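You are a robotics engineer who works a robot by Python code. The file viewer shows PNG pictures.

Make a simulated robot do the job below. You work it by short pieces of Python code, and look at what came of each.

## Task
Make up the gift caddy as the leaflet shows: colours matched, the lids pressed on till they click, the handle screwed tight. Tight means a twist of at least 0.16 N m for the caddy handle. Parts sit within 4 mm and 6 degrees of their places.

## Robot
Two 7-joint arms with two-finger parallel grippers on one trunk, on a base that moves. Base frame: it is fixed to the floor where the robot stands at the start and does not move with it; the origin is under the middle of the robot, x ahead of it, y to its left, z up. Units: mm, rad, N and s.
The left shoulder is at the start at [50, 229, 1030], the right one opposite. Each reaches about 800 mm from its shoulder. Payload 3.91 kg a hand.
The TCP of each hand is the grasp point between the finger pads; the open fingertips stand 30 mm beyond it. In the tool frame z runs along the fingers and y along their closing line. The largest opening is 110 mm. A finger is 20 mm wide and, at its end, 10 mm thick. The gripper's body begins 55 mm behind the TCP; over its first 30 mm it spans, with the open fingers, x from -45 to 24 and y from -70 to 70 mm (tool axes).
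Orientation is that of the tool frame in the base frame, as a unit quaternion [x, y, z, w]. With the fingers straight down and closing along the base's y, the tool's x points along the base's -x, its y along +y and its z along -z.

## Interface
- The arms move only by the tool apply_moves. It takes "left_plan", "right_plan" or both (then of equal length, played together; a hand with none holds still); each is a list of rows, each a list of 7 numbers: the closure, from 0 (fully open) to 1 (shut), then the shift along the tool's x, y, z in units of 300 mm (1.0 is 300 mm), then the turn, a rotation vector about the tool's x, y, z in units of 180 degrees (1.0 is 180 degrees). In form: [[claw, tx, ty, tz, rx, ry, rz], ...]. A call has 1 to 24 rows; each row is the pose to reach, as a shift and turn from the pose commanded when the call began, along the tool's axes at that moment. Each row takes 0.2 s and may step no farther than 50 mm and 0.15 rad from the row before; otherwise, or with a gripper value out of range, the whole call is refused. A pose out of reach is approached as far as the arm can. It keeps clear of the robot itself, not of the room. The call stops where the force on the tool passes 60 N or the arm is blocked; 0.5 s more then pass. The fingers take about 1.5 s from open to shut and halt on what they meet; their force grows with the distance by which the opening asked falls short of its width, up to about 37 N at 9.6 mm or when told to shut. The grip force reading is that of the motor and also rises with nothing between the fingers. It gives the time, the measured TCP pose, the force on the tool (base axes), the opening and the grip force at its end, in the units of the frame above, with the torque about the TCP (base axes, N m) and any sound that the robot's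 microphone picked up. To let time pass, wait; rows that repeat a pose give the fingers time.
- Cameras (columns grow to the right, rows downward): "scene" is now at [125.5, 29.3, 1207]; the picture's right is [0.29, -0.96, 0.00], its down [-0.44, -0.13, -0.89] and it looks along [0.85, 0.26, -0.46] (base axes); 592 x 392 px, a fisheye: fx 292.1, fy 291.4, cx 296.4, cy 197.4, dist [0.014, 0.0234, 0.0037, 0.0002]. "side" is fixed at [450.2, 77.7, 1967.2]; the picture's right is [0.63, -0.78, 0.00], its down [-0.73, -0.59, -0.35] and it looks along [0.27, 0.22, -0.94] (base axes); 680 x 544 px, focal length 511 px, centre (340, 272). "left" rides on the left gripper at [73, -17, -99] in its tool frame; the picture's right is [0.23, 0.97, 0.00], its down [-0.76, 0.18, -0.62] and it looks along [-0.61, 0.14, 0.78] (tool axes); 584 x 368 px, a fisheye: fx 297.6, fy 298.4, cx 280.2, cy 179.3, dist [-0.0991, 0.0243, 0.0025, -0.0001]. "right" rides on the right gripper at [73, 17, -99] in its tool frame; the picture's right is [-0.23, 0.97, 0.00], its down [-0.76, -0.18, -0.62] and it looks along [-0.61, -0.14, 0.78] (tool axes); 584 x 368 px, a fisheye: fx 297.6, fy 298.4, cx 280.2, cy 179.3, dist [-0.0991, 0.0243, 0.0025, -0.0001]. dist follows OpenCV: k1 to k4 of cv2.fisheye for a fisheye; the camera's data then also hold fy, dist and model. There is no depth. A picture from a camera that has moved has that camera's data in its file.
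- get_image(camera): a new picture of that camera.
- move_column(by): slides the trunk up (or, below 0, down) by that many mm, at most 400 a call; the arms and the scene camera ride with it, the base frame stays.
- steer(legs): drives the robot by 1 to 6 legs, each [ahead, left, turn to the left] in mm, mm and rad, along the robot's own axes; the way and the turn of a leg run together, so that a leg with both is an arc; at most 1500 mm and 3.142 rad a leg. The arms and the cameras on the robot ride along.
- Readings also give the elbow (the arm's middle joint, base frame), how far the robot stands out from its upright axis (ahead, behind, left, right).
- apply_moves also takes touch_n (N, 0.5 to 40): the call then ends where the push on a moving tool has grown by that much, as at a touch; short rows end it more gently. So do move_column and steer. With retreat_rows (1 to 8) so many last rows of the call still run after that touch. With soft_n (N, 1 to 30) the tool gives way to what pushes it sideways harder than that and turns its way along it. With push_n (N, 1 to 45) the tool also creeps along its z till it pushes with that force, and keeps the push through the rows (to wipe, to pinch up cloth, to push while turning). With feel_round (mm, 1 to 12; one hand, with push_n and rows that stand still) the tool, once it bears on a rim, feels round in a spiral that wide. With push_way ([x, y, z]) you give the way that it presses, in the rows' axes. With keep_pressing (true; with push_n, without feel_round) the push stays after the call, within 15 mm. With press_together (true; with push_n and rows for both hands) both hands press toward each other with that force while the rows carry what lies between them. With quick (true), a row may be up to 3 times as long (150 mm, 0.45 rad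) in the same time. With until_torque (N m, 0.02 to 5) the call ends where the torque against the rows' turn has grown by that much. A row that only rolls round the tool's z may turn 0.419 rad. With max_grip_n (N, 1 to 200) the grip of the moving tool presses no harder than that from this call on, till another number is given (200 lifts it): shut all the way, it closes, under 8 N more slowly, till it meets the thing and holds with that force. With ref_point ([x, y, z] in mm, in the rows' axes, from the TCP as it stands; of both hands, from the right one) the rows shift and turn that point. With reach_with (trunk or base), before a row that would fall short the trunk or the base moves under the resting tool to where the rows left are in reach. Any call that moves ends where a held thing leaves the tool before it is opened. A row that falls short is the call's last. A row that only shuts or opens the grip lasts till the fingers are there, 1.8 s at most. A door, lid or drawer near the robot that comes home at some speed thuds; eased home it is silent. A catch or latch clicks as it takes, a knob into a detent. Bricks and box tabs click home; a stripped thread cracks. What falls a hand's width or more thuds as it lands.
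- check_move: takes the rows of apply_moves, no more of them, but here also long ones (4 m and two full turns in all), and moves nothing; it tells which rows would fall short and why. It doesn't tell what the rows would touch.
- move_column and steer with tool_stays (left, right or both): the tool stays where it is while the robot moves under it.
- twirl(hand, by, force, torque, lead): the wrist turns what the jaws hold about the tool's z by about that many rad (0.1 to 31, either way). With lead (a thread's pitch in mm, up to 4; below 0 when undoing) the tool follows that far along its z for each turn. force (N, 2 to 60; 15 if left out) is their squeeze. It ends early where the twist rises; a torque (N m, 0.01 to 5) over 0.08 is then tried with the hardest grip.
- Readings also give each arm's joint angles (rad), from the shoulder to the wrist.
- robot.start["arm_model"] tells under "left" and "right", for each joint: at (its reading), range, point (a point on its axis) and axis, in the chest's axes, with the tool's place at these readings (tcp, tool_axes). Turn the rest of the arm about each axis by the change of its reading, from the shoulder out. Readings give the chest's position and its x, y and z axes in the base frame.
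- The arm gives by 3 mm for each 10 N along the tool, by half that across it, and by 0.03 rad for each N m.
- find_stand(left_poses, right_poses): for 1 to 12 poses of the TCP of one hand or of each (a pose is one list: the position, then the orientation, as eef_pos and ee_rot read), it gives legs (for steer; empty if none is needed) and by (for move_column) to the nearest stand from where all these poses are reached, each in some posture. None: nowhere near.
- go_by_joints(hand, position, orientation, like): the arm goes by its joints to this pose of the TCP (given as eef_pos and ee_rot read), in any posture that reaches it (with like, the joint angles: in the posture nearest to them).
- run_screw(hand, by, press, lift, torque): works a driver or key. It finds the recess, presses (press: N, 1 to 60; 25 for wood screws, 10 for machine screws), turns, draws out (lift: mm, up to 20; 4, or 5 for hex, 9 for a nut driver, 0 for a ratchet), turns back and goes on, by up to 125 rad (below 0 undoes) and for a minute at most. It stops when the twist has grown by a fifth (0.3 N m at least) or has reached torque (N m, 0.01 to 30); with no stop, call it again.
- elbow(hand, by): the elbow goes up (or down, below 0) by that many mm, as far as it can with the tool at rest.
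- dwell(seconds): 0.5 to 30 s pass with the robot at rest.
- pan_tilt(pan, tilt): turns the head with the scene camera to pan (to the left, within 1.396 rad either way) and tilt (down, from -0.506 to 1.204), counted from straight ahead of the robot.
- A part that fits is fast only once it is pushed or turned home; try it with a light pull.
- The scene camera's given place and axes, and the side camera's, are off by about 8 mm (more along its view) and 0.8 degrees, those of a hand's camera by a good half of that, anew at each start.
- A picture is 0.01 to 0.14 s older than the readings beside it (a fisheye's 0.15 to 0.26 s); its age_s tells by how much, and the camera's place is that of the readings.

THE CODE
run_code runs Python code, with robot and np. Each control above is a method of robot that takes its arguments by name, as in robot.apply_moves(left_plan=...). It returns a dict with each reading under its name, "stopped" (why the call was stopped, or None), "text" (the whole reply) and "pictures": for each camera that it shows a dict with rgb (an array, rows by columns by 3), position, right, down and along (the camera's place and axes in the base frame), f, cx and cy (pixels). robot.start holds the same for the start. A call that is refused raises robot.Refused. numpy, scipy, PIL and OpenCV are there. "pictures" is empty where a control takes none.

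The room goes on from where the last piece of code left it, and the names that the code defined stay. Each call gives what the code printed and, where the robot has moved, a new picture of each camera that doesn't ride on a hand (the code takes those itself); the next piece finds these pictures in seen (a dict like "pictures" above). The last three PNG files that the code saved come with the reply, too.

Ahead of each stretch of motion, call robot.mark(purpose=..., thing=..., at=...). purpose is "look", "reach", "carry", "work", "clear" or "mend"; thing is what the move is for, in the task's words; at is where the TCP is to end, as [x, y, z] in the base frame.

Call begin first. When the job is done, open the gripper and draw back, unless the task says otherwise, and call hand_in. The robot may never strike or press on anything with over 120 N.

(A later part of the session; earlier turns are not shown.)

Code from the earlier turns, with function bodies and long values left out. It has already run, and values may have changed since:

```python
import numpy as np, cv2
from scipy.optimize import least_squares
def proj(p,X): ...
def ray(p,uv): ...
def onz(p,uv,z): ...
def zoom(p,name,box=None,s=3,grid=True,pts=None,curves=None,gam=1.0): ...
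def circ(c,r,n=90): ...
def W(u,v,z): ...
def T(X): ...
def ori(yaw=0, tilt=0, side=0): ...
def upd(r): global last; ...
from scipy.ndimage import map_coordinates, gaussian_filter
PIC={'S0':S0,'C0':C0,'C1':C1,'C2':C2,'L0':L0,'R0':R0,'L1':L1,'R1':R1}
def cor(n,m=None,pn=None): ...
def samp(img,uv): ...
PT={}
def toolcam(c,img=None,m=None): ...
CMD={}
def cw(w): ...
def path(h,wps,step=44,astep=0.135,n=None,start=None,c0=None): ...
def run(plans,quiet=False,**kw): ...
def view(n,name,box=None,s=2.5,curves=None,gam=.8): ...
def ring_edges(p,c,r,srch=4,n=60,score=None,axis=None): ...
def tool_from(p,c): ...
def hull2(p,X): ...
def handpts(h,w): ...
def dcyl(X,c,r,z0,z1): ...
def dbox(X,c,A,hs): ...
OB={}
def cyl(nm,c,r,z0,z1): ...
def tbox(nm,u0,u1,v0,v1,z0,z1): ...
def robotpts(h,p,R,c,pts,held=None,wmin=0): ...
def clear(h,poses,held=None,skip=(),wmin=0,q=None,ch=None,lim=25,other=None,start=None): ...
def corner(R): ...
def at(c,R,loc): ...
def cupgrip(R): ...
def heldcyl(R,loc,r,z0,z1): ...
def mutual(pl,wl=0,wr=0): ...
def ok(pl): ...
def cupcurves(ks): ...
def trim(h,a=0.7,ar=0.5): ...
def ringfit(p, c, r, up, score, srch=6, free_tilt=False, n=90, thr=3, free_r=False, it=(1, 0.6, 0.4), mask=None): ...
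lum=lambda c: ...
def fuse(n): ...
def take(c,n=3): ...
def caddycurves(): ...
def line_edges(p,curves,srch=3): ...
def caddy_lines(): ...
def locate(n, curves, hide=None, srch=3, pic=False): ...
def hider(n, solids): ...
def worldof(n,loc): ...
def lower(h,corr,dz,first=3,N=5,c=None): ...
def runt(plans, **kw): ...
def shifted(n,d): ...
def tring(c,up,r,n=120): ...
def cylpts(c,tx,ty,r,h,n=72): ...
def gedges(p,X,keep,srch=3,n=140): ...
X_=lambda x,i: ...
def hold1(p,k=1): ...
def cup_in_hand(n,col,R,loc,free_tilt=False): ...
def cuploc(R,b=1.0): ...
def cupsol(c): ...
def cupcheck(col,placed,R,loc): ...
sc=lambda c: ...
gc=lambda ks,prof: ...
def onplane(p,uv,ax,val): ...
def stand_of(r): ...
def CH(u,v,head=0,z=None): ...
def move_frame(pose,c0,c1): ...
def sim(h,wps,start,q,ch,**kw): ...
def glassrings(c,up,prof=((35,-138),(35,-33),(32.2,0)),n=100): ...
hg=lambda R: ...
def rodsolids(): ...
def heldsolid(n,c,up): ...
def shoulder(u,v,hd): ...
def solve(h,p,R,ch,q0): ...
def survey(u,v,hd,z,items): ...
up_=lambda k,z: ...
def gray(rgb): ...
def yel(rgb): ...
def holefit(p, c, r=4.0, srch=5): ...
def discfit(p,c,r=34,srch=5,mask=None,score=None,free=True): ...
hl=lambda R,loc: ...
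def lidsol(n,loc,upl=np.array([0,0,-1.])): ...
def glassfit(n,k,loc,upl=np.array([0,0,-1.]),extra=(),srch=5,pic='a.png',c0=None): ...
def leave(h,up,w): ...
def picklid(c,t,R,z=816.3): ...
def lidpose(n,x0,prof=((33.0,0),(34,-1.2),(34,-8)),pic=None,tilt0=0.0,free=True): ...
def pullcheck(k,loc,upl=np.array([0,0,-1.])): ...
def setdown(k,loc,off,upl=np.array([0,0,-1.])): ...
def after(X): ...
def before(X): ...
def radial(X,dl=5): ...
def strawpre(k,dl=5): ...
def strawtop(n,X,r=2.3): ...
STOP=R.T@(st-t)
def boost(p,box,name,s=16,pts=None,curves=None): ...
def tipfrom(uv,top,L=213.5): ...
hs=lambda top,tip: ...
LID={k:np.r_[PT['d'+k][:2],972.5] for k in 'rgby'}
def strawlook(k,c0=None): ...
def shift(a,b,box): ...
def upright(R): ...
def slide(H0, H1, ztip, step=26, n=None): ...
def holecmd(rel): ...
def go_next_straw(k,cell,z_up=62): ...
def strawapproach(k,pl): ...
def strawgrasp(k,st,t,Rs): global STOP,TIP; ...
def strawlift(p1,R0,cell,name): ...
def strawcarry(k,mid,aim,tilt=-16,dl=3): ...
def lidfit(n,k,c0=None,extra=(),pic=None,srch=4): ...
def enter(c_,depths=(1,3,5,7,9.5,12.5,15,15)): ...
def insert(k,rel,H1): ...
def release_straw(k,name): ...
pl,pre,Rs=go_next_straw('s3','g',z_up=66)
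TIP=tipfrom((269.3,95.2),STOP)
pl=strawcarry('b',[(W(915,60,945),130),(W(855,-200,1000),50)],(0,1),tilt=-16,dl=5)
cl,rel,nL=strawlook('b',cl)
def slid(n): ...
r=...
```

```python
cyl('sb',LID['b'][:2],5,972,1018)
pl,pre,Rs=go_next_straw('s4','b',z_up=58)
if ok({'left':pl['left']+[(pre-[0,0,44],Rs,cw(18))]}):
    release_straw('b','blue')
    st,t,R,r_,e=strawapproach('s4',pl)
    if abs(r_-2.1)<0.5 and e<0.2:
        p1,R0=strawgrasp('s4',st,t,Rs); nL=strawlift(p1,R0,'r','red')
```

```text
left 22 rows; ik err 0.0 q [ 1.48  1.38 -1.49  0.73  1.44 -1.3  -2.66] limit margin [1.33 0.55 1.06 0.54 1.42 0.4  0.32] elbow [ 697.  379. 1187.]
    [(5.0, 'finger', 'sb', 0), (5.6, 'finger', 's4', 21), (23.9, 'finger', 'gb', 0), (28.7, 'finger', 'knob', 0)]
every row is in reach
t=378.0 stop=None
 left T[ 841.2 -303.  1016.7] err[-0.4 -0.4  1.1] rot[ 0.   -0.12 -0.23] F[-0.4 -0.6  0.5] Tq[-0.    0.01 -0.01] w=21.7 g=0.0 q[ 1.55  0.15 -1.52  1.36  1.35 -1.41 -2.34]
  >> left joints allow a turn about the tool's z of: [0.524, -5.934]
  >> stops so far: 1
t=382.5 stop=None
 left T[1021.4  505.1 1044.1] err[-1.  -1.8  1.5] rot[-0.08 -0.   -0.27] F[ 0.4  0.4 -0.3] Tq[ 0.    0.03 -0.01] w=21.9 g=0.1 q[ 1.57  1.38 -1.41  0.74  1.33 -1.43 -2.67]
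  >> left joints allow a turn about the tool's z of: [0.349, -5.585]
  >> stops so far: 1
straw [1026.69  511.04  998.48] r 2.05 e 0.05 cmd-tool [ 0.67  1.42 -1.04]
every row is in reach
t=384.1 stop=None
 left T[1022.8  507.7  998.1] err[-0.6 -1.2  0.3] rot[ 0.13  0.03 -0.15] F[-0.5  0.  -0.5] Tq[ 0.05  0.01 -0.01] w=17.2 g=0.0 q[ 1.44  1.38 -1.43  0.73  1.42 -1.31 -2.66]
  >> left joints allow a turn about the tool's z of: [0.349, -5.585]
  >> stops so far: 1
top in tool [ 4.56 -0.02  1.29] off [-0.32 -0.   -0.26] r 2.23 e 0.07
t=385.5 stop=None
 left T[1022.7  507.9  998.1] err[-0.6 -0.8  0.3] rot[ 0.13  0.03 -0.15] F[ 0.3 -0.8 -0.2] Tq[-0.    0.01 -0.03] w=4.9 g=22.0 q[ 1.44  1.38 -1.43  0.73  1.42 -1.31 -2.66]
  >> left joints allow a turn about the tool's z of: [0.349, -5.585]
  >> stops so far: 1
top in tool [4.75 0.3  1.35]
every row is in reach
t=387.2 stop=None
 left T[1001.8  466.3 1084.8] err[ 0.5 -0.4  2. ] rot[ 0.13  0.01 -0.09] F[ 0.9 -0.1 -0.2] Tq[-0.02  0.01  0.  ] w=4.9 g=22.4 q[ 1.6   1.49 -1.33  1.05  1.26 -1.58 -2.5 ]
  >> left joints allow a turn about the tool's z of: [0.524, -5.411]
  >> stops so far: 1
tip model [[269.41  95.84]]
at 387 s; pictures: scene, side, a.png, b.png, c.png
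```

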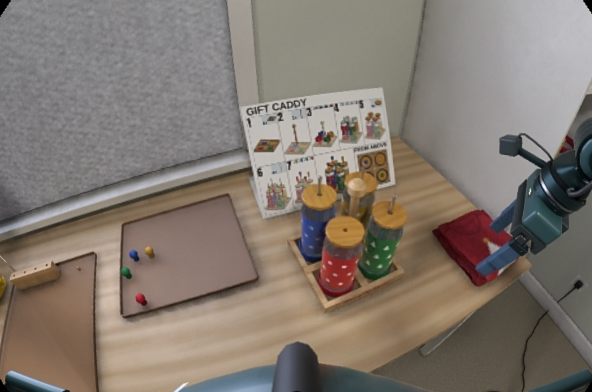

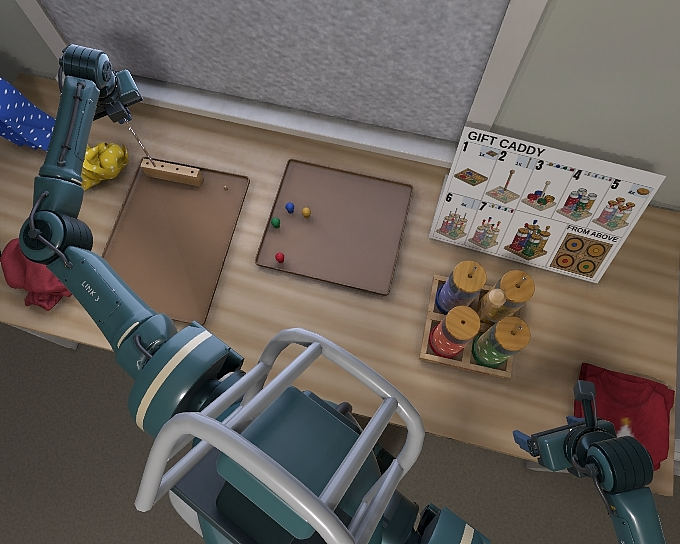

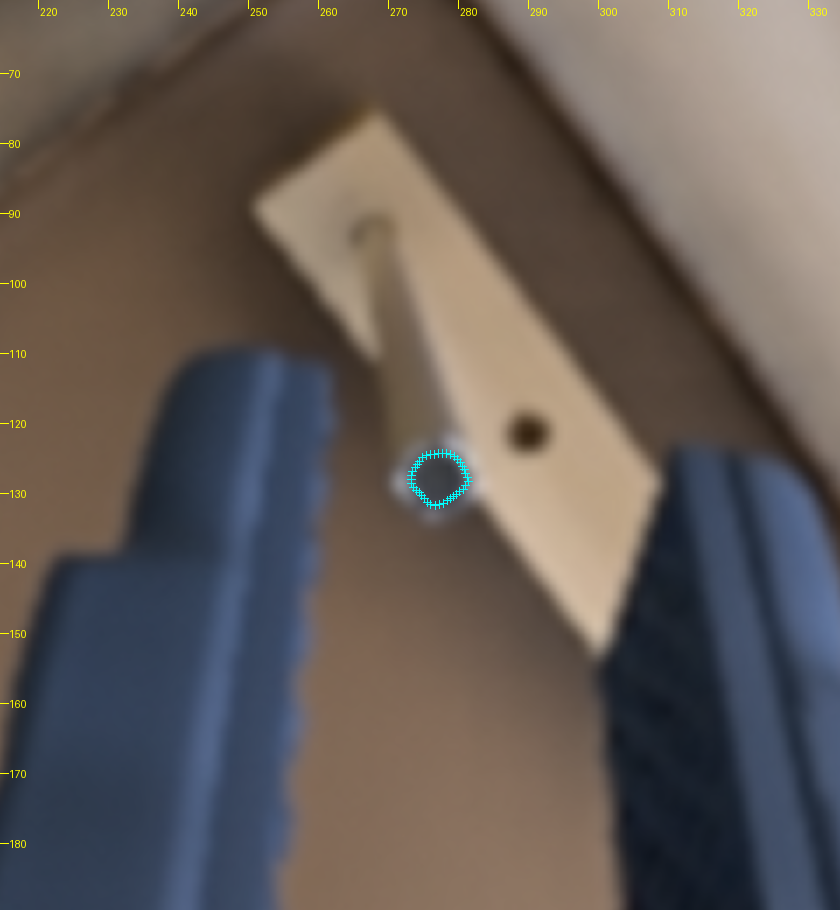

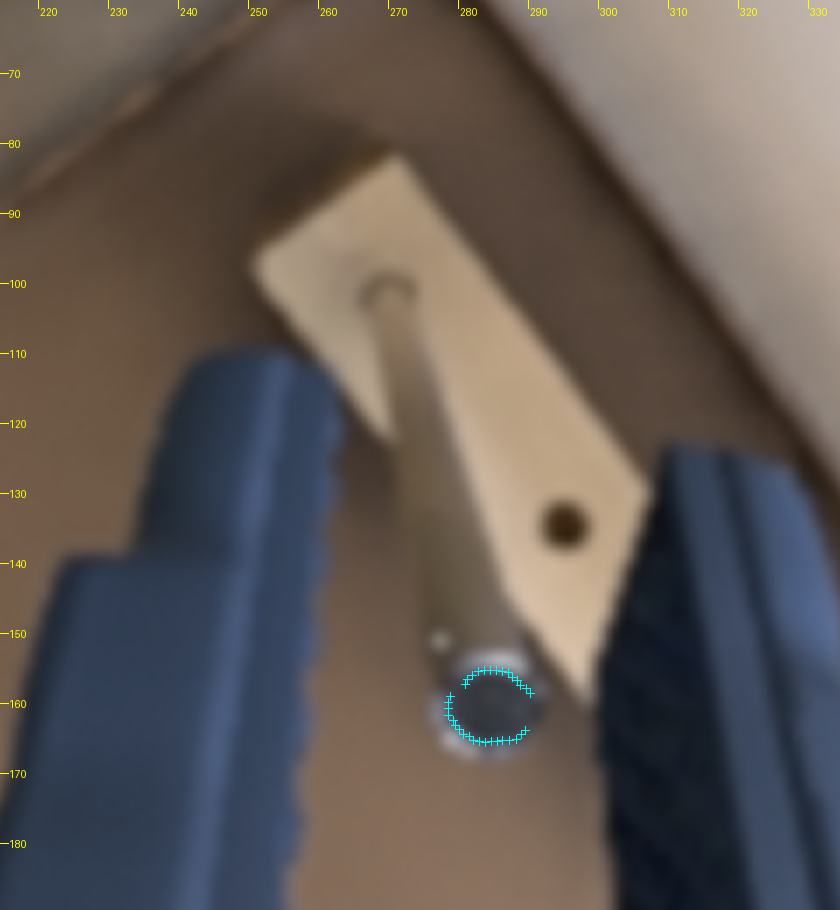

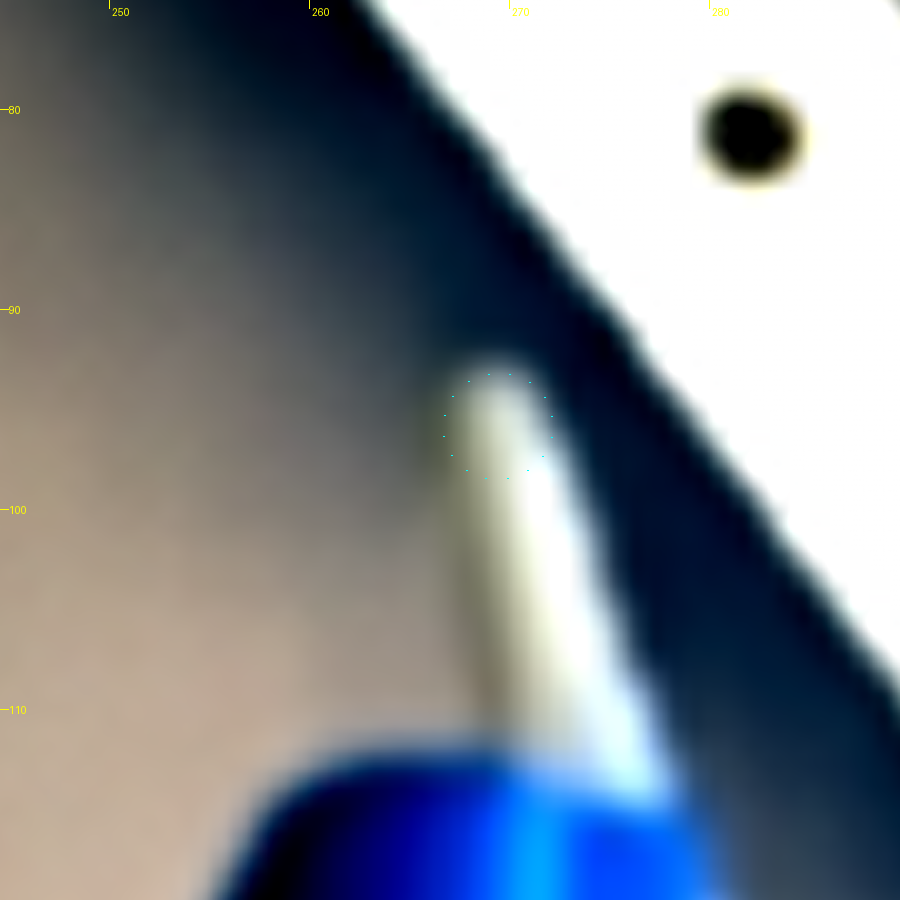

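```python
TIP=tipfrom((269.3,95.4),STOP)
pl=strawcarry('r',[(W(895,90,940),130),(W(765,-195,998),50)],(0,0.8),tilt=-16,dl=5)
if ok(pl):
    r=run(pl); assert not r['stopped']
    cl,rel,nL=strawlook('r'); nC=take('C',6); t,R=tool_from(cor(nL),'L')
    view(nC,'b.png',(285,140,425,250),7,[np.array([t+R@TIP]),circ(LID['r'],34)])
```

```text
left 23 rows; ik err 0.0 q [ 1.82  0.07 -1.29  1.47  1.59 -1.71 -2.3 ] limit margin [1.13 0.47 1.23 0.47 1.18 0.14 0.53] elbow [ 783.   18. 1278.]
    [(6.5, 'held', 'gr', 20)]
between the arms (133, 'body', 'cam', 22)
every row is in reach
t=392.0 stop=None
 left T[ 740.5 -302.4 1193.1] err[-0.9 -0.5  0.1] rot[-0.07 -0.05 -0.  ] F[-0.1 -0.4  0.4] Tq[-0.01 -0.04  0.  ] w=4.9 g=22.7 q[ 1.87  0.08 -1.33  1.48  1.63 -1.66 -2.3 ]
  >> left joints allow a turn about the tool's z of: [0.698, -5.76]
  >> stops so far: 1
L113 lid r [ 743.94 -307.85  970.5 ] r 34.28 n 81 err 0.17 hole px [269.5  94.9]
tip [ 744.41 -307.7   979.95] hole-straw [-0.47 -0.15 -7.45] cmd-tool [ 0.47  0.68 -0.43] lean [-0.27  0.24] chest 1194.7
at 392 s; pictures: scene, side, a.png, b.png
```

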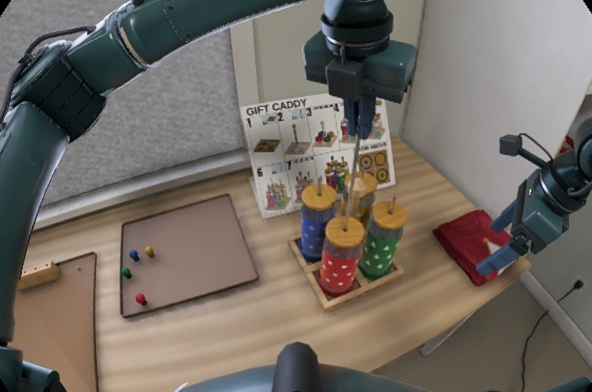

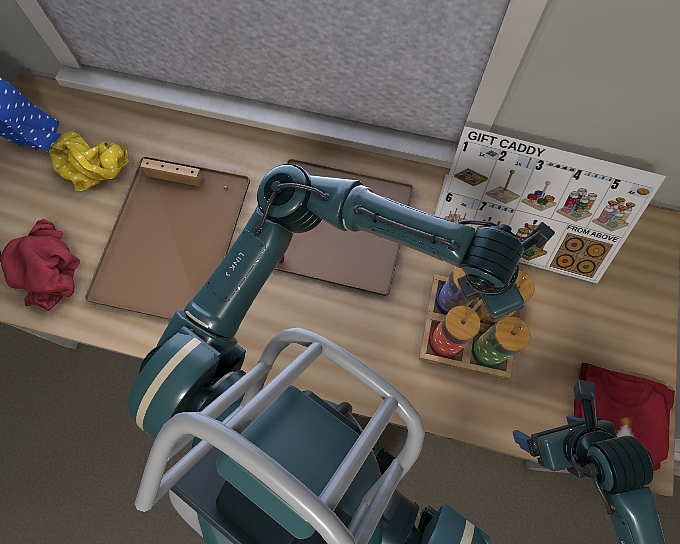

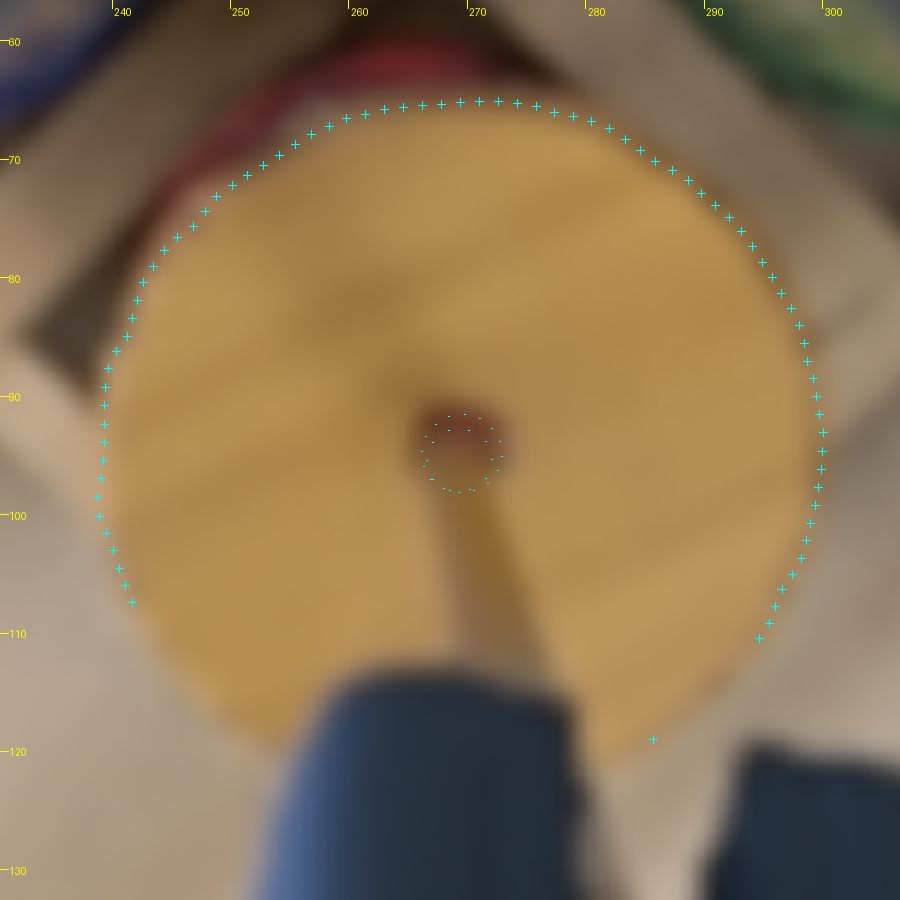

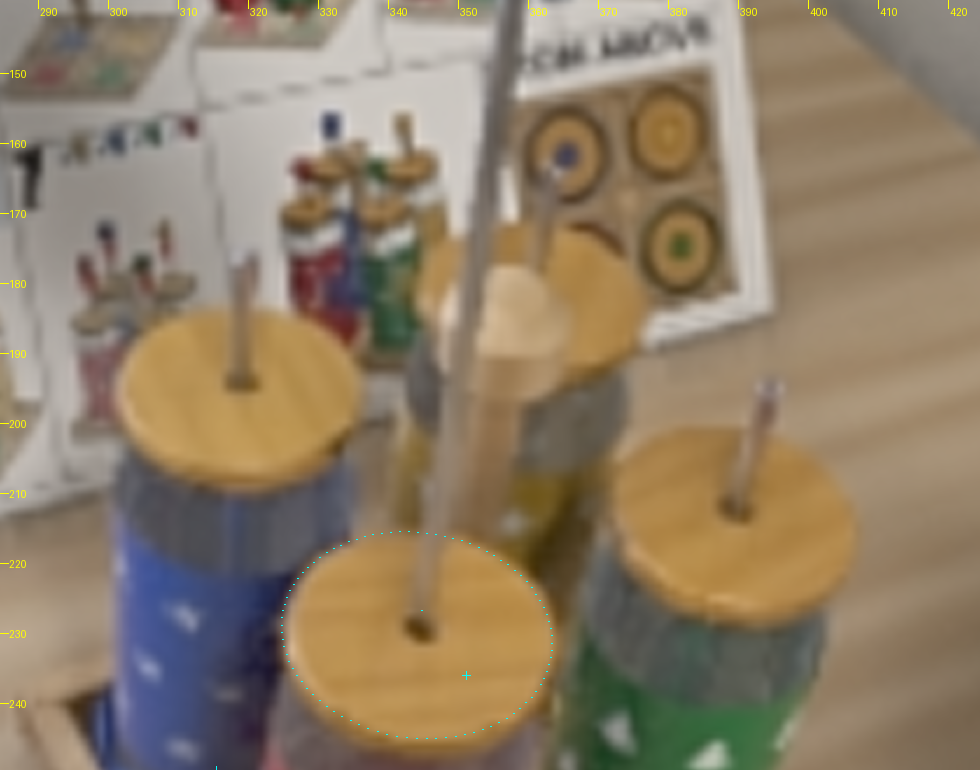

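```python
robot.mark(purpose='work',thing='straw through the red lid',at=np.r_[LID['r'][:2],1017].round().tolist())
r=enter(W(-0.5,-0.2,0)-W(0,0,0),depths=(2,4,6.5,9,12,14.5,14.5))
cl,rel,nL=strawlook('r',cl); slid(nL)
if not r['stopped'] and np.linalg.norm(rel[:2])<1.6 and abs(r['left_contact_force'][2])<1.8:
    r=insert('r',rel,LID['r']+W(0,0.5,0)-W(0,0,0))
```

```text
t=393.7 stop=None
 left T[ 739.7 -303.  1178.2] err[-1.2 -1.  -0.3] rot[-0.   -0.12  0.12] F[ 1.1  0.2 -0.6] Tq[-0.    0.01 -0.04] w=4.9 g=22.1 q[ 1.84  0.08 -1.35  1.5   1.61 -1.65 -2.28]
  >> left joints allow a turn about the tool's z of: [0.698, -5.236]
  >> stops so far: 1
L114 lid r [ 743.85 -306.63  970.5 ] r 34.28 n 80 err 0.13 hole px [269.   96.5]
tip [ 743.81 -307.33  966.08] hole-straw [0.04 0.7  6.42] cmd-tool [ 0.54  0.35 -1.07] lean [-0.26  0.17] chest 1194.7
left 10 rows; ik err 0.0 q [ 1.58  0.13 -1.57  1.64  1.36 -1.41 -2.19] limit margin [1.14 0.49 1.   0.87 1.26 0.37 0.72] elbow [ 800.   29. 1198.]
    [(11.9, 'finger', 'gr', 9)]
every row is in reach
t=395.7 stop=None
 left T[ 743.3 -302.5 1024.6] err[ 1.4 -0.2  0.1] rot[-0.09  0.08  0.08] F[ 0.2  0.8 -0.5] Tq[-0.06  0.03 -0.01] w=4.9 g=23.0 q[ 1.6   0.13 -1.55  1.65  1.38 -1.43 -2.19]
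  >> left joints allow a turn about the tool's z of: [0.698, -5.411]
  >> stops so far: 1
L115 lid r [ 745.68 -308.57  970.5 ] r 34.09 n 74 err 0.13 hole px [278.5 128. ]
tip [ 745.09 -308.06  811.43] hole-straw [ 0.33 -0.78  8.  ] cmd-tool [-1.13  0.98 -0.42] lean [0.09 0.11] chest 1191.9
t=397.2 stop=stopped in row 4 (left hand): the force on the tool changed by as much as was asked; the commanded pose now lies on the row's line, as far along as the tool got
 left T[ 742.2 -303.6 1018.2] err[ 0.2 -0.7  5.7] rot[-0.01  0.01  0.1 ] F[-0.4  0.3 -0.1] Tq[-0.   -0.01  0.02] w=4.9 g=22.7 q[ 1.59  0.12 -1.56  1.64  1.36 -1.42 -2.19]
  >> left joints allow a turn about the tool's z of: [0.698, -5.585]
  >> stops so far: 1
  >> stopped in row 4 (left hand): the force on the tool changed by as much as was asked; the commanded pose now lies on the row's line, as far along as the tool got
L116 lid r [ 743.72 -307.61  970.5 ] r 34.76 n 62 err 0.13 hole px [279.7 134.5]
tip [ 744.63 -308.15  804.1 ] hole-straw [-1.17  0.41  8.  ] cmd-tool [-0.47  0.81  0.5 ] lean [0.09 0.05] chest 1191.9
top [ 745.  -308.  1017.6]
at 397 s; pictures: scene, side, c.png, a.png
```

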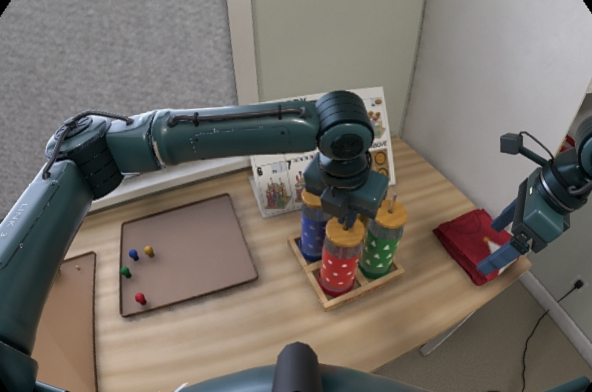

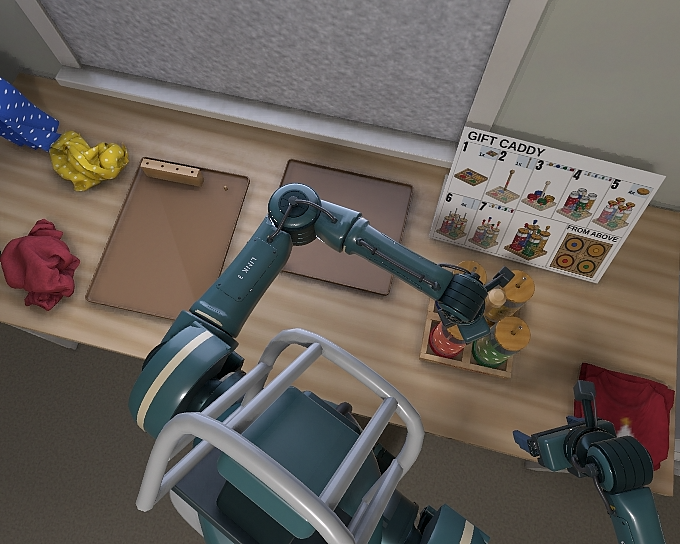

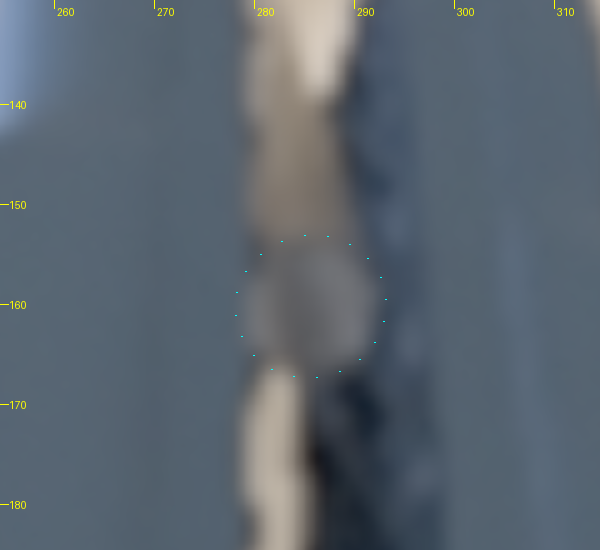

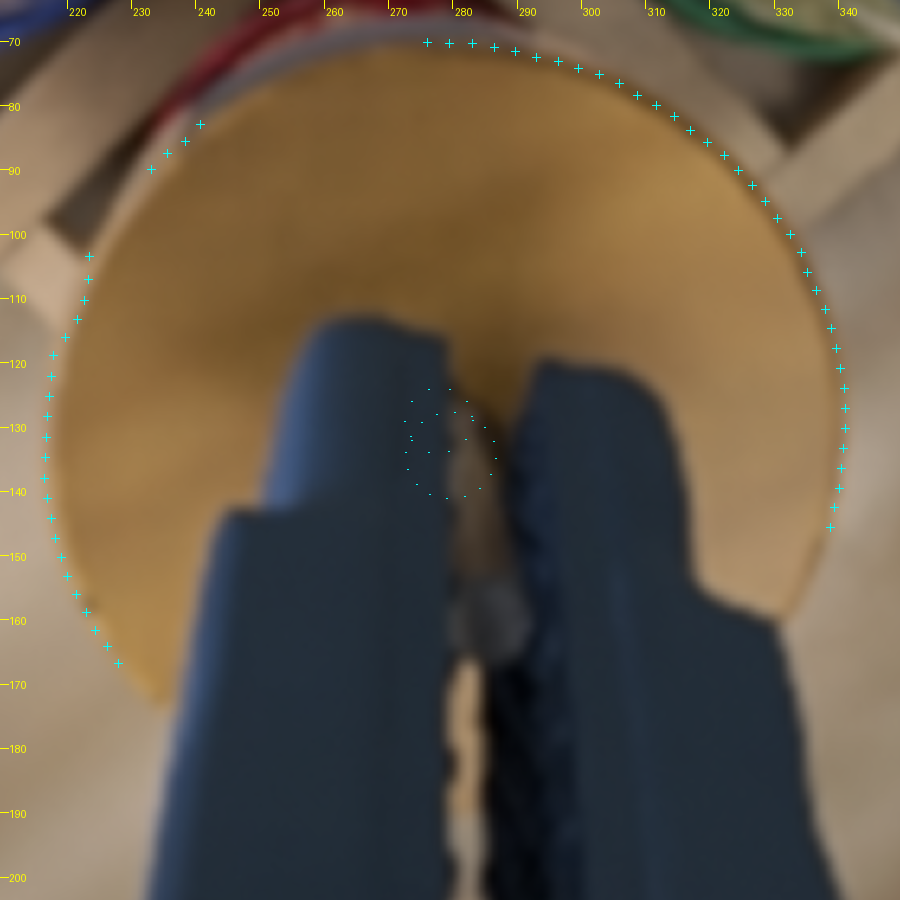

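```python
cyl('sr',LID['r'][:2],5,972,1018)
for k in 'rgby': OB.pop('top'+k,None); cyl('top'+k,PT['t'+k][:2],11,785,819.5)
BL=np.array([0,0,18.])
Rt=ori(-198,0); pre=at(PT['tr']+[0,0,42],Rt,BL)
p0,R0=CMD['left']
wl=[(p0+[0,0,52],R0,cw(22),20),(W(775,-170,1040),ori(-222,-9),cw(28),70),(pre+W(-8,-25,25)-W(0,0,0),Rt,cw(34),20),(pre,Rt,cw(34),0)]
pl={'left':path('left',wl,step=46,c0=cw(22))}; pl['left']+=[pl['left'][-1]]*2
clear('left',pl['left']+[(pre-[0,0,42],Rt,cw(32))],lim=30)
if ok(pl):
    release_straw('r','red')
    robot.mark(purpose='reach',thing='red topper',at=(pre-[0,0,42]).round().tolist())
    r=run(pl); assert not r['stopped']
    nL=take('L',4); nC=take('C',6); p=cor(nL)
    view(nL,'a.png',None,2)
    zoom(p,'b.png',(235,60,325,150),10,curves=[proj(p,circ(PT['tr']-[0,0,23],6.5,20))])
    view(nC,'c.png',(285,140,425,320),5.5,[circ(LID[k],34) for k in 'rgby']+[circ(LID[k]+[0,0,45],3,8) for k in 'rgby'])
```

```text
left 16 rows; ik err 0.0 q [ 1.24  1.24 -1.76  1.87  1.3  -1.13 -2.34] limit margin [1.31 0.52 0.81 0.41 1.37 0.46 0.65] elbow [ 725.  354. 1149.]
    [(5.1, 'finger', 'topr', 15), (5.5, 'finger', 'sr', 0), (10.1, 'finger', 'table', 15), (26.0, 'finger', 'gr', 0)]
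every row is in reach
t=397.7 stop=None
 left T[ 742.2 -303.6 1018.2] err[ 0.2 -0.7  0.1] rot[-0.01  0.01  0.1 ] F[ 0.8  0.6 -0.6] Tq[0.01 0.03 0.02] w=22.3 g=0.0 q[ 1.59  0.12 -1.56  1.64  1.36 -1.42 -2.19]
  >> left joints allow a turn about the tool's z of: [0.698, -5.585]
  >> stops so far: 1
t=401.1 stop=None
 left T[859.5 118.5 867. ] err[-0.6 -1.9 -1.1] rot[-0.06  0.15 -0.04] F[ 1.2  0.5 -0.4] Tq[ 0.    0.03 -0.04] w=33.9 g=0.0 q[ 1.28  1.29 -1.69  1.94  1.35 -1.24 -2.35]
  >> left joints allow a turn about the tool's z of: [0.524, -5.236]
  >> stops so far: 1
at 401 s; pictures: scene, side, a.png, b.png, c.png
```

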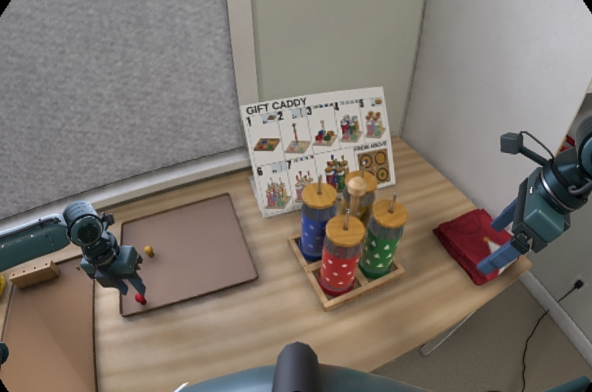

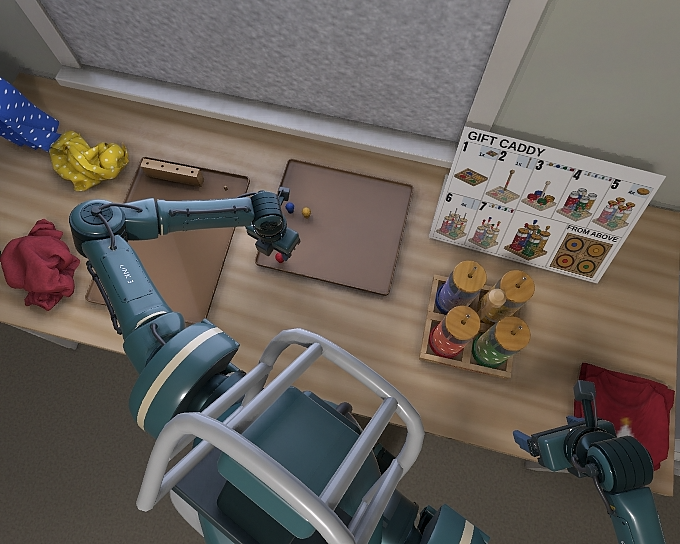

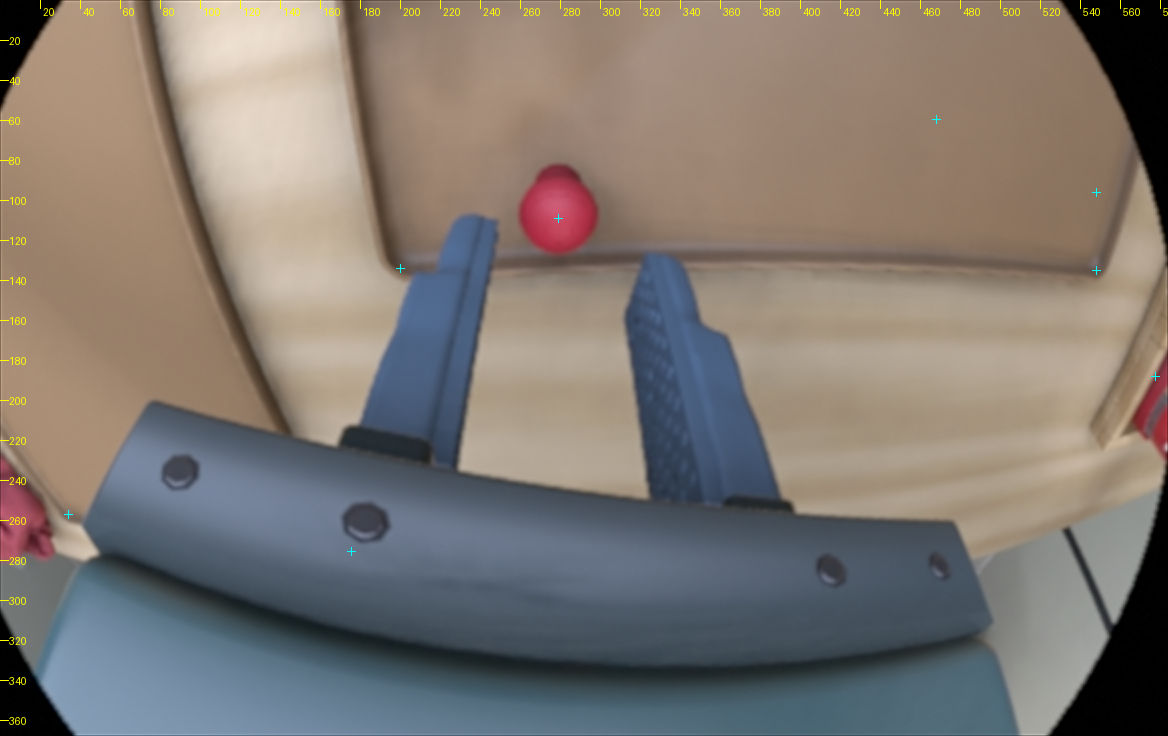

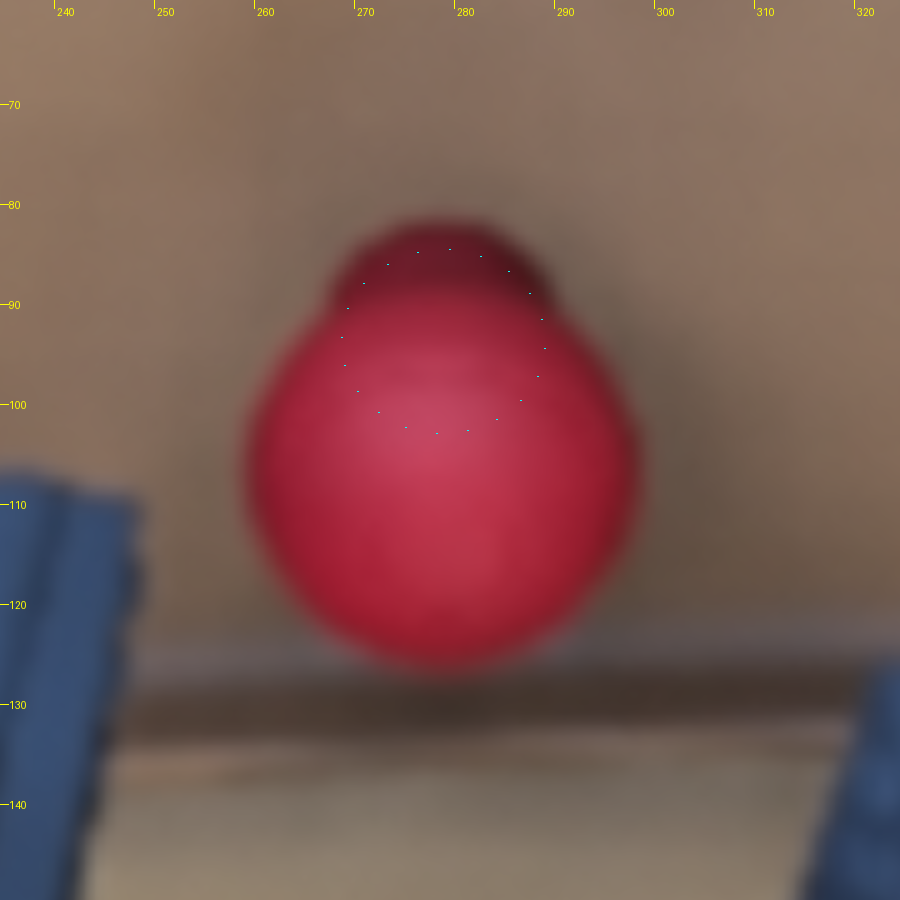

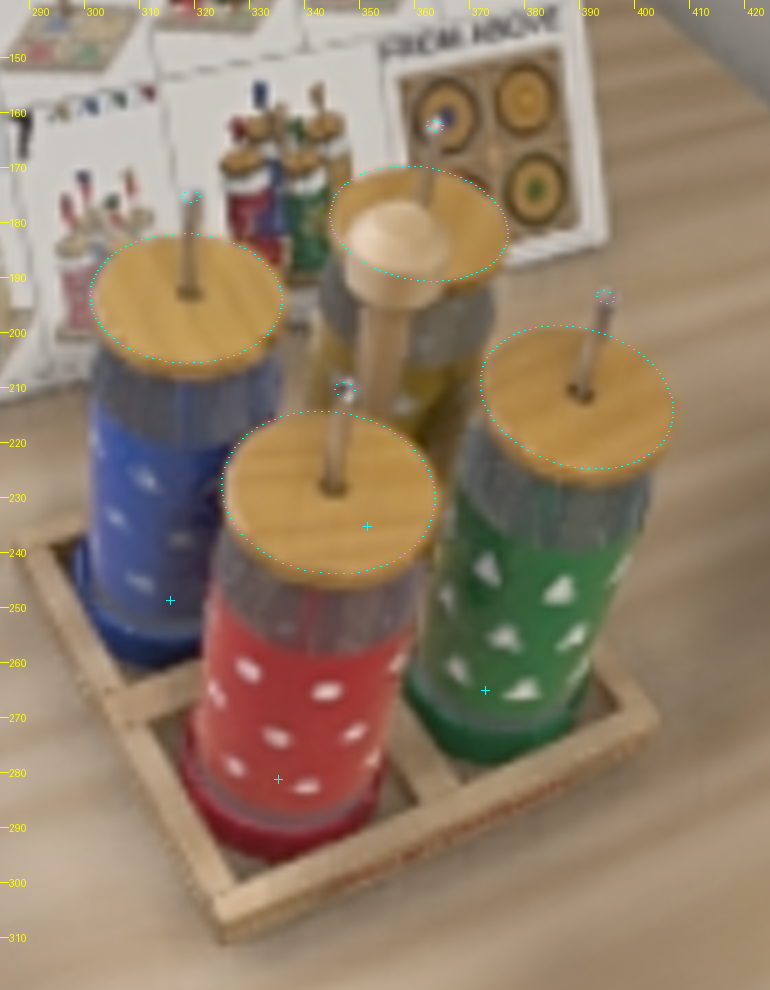

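```python
TSC={'r':lambda a:(a[...,0]-a[...,1])/(a.mean(-1)+20),'b':lambda a:(a[...,2]-a[...,0])/(a.mean(-1)+20),'g':lambda a:(a[...,1]-a[...,0])/(a.mean(-1)+20),'y':lambda a:(a[...,0]+a[...,1]-2*a[...,2])/(a.mean(-1)+20)}
def sil(p,c,r,n=72):
    d=c-p['position']; D=np.linalg.norm(d); d=d/D; return tring(c-d*r*r/D,d,r*np.sqrt(1-(r/D)**2),n)
def edges_on(p,X,score,sr):
    uv=proj(p,X); tg=np.gradient(uv,axis=0); nr=np.c_[tg[:,1],-tg[:,0]]; nr/=np.linalg.norm(nr,axis=1)[:,None]; nr*=np.sign(((uv-uv.mean(0))*nr).sum(1))[:,None]
    s=np.arange(-sr-2,sr+2.01,.25); c_=gaussian_filter(samp(p['rgb'],uv[:,None]+nr[:,None]*s[None,:,None]),(0,2,0))
    g=np.linalg.norm(np.gradient(c_,axis=1),axis=2) if score is None else -np.gradient(score(c_),axis=1)
    j=np.argmax(g[:,8:-8],1)+8; i=np.arange(len(uv)); d=np.clip((g[i,j-1]-g[i,j+1])/(2*(g[i,j-1]-2*g[i,j]+g[i,j+1])-1e-9),-1,1)
    return uv+nr*(s[j]+.25*d)[:,None],g[i,j],(j>8)&(j<len(s)-9),nr
def ballfit(p,c,k,r=11.3,keep=lambda nr,E:nr[:,1]>-0.6,srch=5):
    # gives the line of sight to the ball's middle and its half angle
    c=np.array(c,float); D=np.linalg.norm(c-p['position'])
    for sr in(srch,3,2):
        E,g,ok_,nr=edges_on(p,sil(p,c,r),TSC[k],sr); ok_&=keep(nr,E); ok_&=g>0.3*np.median(g[ok_]); Dr=ray(p,E[ok_]); Dr/=np.linalg.norm(Dr,axis=1)[:,None]
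        d0=(c-p['position'])/D; a=np.cross(d0,[0,1,0.1]); a/=np.linalg.norm(a); b=np.cross(d0,a)
        def dd(y): v=d0+a*y[0]+b*y[1]; return v/np.linalg.norm(v)
        s=least_squares(lambda y:300*(np.arccos(Dr@dd(y))-y[2]),[0,0,r/D],loss='cauchy',f_scale=0.3,x_scale=0.003)
        c=p['position']+D*dd(s.x); r=D*np.sin(s.x[2])
    return dd(s.x),s.x[2],np.median(abs(s.fun)),E[ok_]
def ballz(n,c,k,z=808.2,**kw):
    p=cor(n); d,a,e,E=ballfit(p,c,k,**kw); s=(z-p['position'][2])/d[2]; X=p['position']+s*d
    print(n,'ball',T(X).round(2),'r %.2f err %.2f'%(s*np.sin(a),e)); return X,E
bc,E=ballz(nL,PT['tr'],'r'); t,R=tool_from(p,'L')
Es,g,ci,co,ok_=ring_edges(p,np.r_[bc[:2],786],7,4,60,TSC['r']); m=ok_&(Es[:,1]<89.5); Xs=onz(p,Es[m],786)
print('sleeve r',np.linalg.norm(Xs[:,:2]-bc[:2],axis=1).round(1))
zoom(p,'b.png',(245,70,315,140),12,pts=np.vstack([E,Es[m]]))
print('cmd-tool',T(CMD['left'][0]-t).round(2),'ball-tool',T(bc-t).round(2))
zoom(cor('L63'),'a.png',(0,0,190,190),5.5)
```

```text
L117 ball [861.27 120.28 808.2 ] r 10.84 err 0.10
sleeve r [7.1 7.2 7.1 7.1 7.1 7.1 7.2 7.2 7.1 7.2 7.2 7.2 7.2 7.2 7.2 7.2 6.9 6.8
 6.8 6.8 6.8 6.9 6.9 7. ]
cmd-tool [0.39 1.4  1.43] ball-tool [  1.63   1.3  -58.49]
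at 401 s; pictures: b.png, a.png
```

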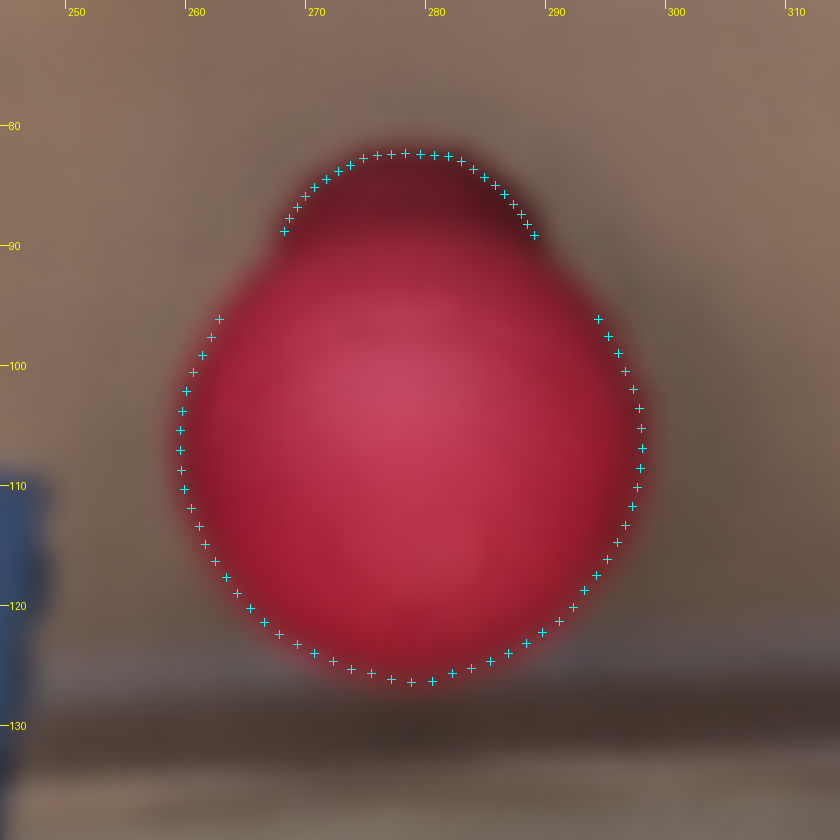

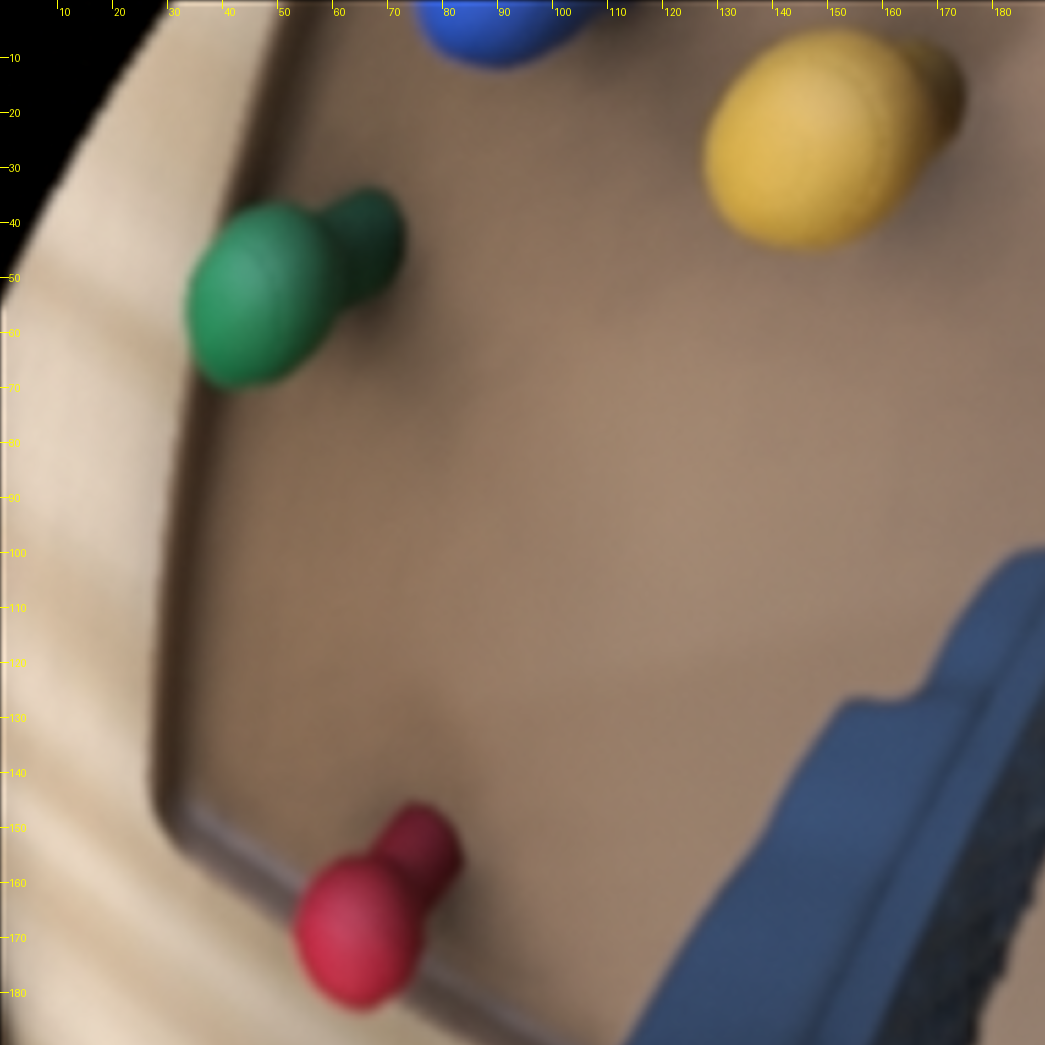

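```python
import inspect
n=take('L'); print(n); view(n,'a.png',s=2)
c=take('C'); view(c,'b.png',s=2)
s=robot.get_image(camera='side')
from PIL import Image
Image.fromarray(s['pictures']['side']['rgb']).resize((1360,1088),Image.LANCZOS).save('c.png')
```

```text
(h, wps, step=44, astep=0.135, n=None, start=None, c0=None)
L118
at 401 s; pictures: a.png, b.png, c.png
```

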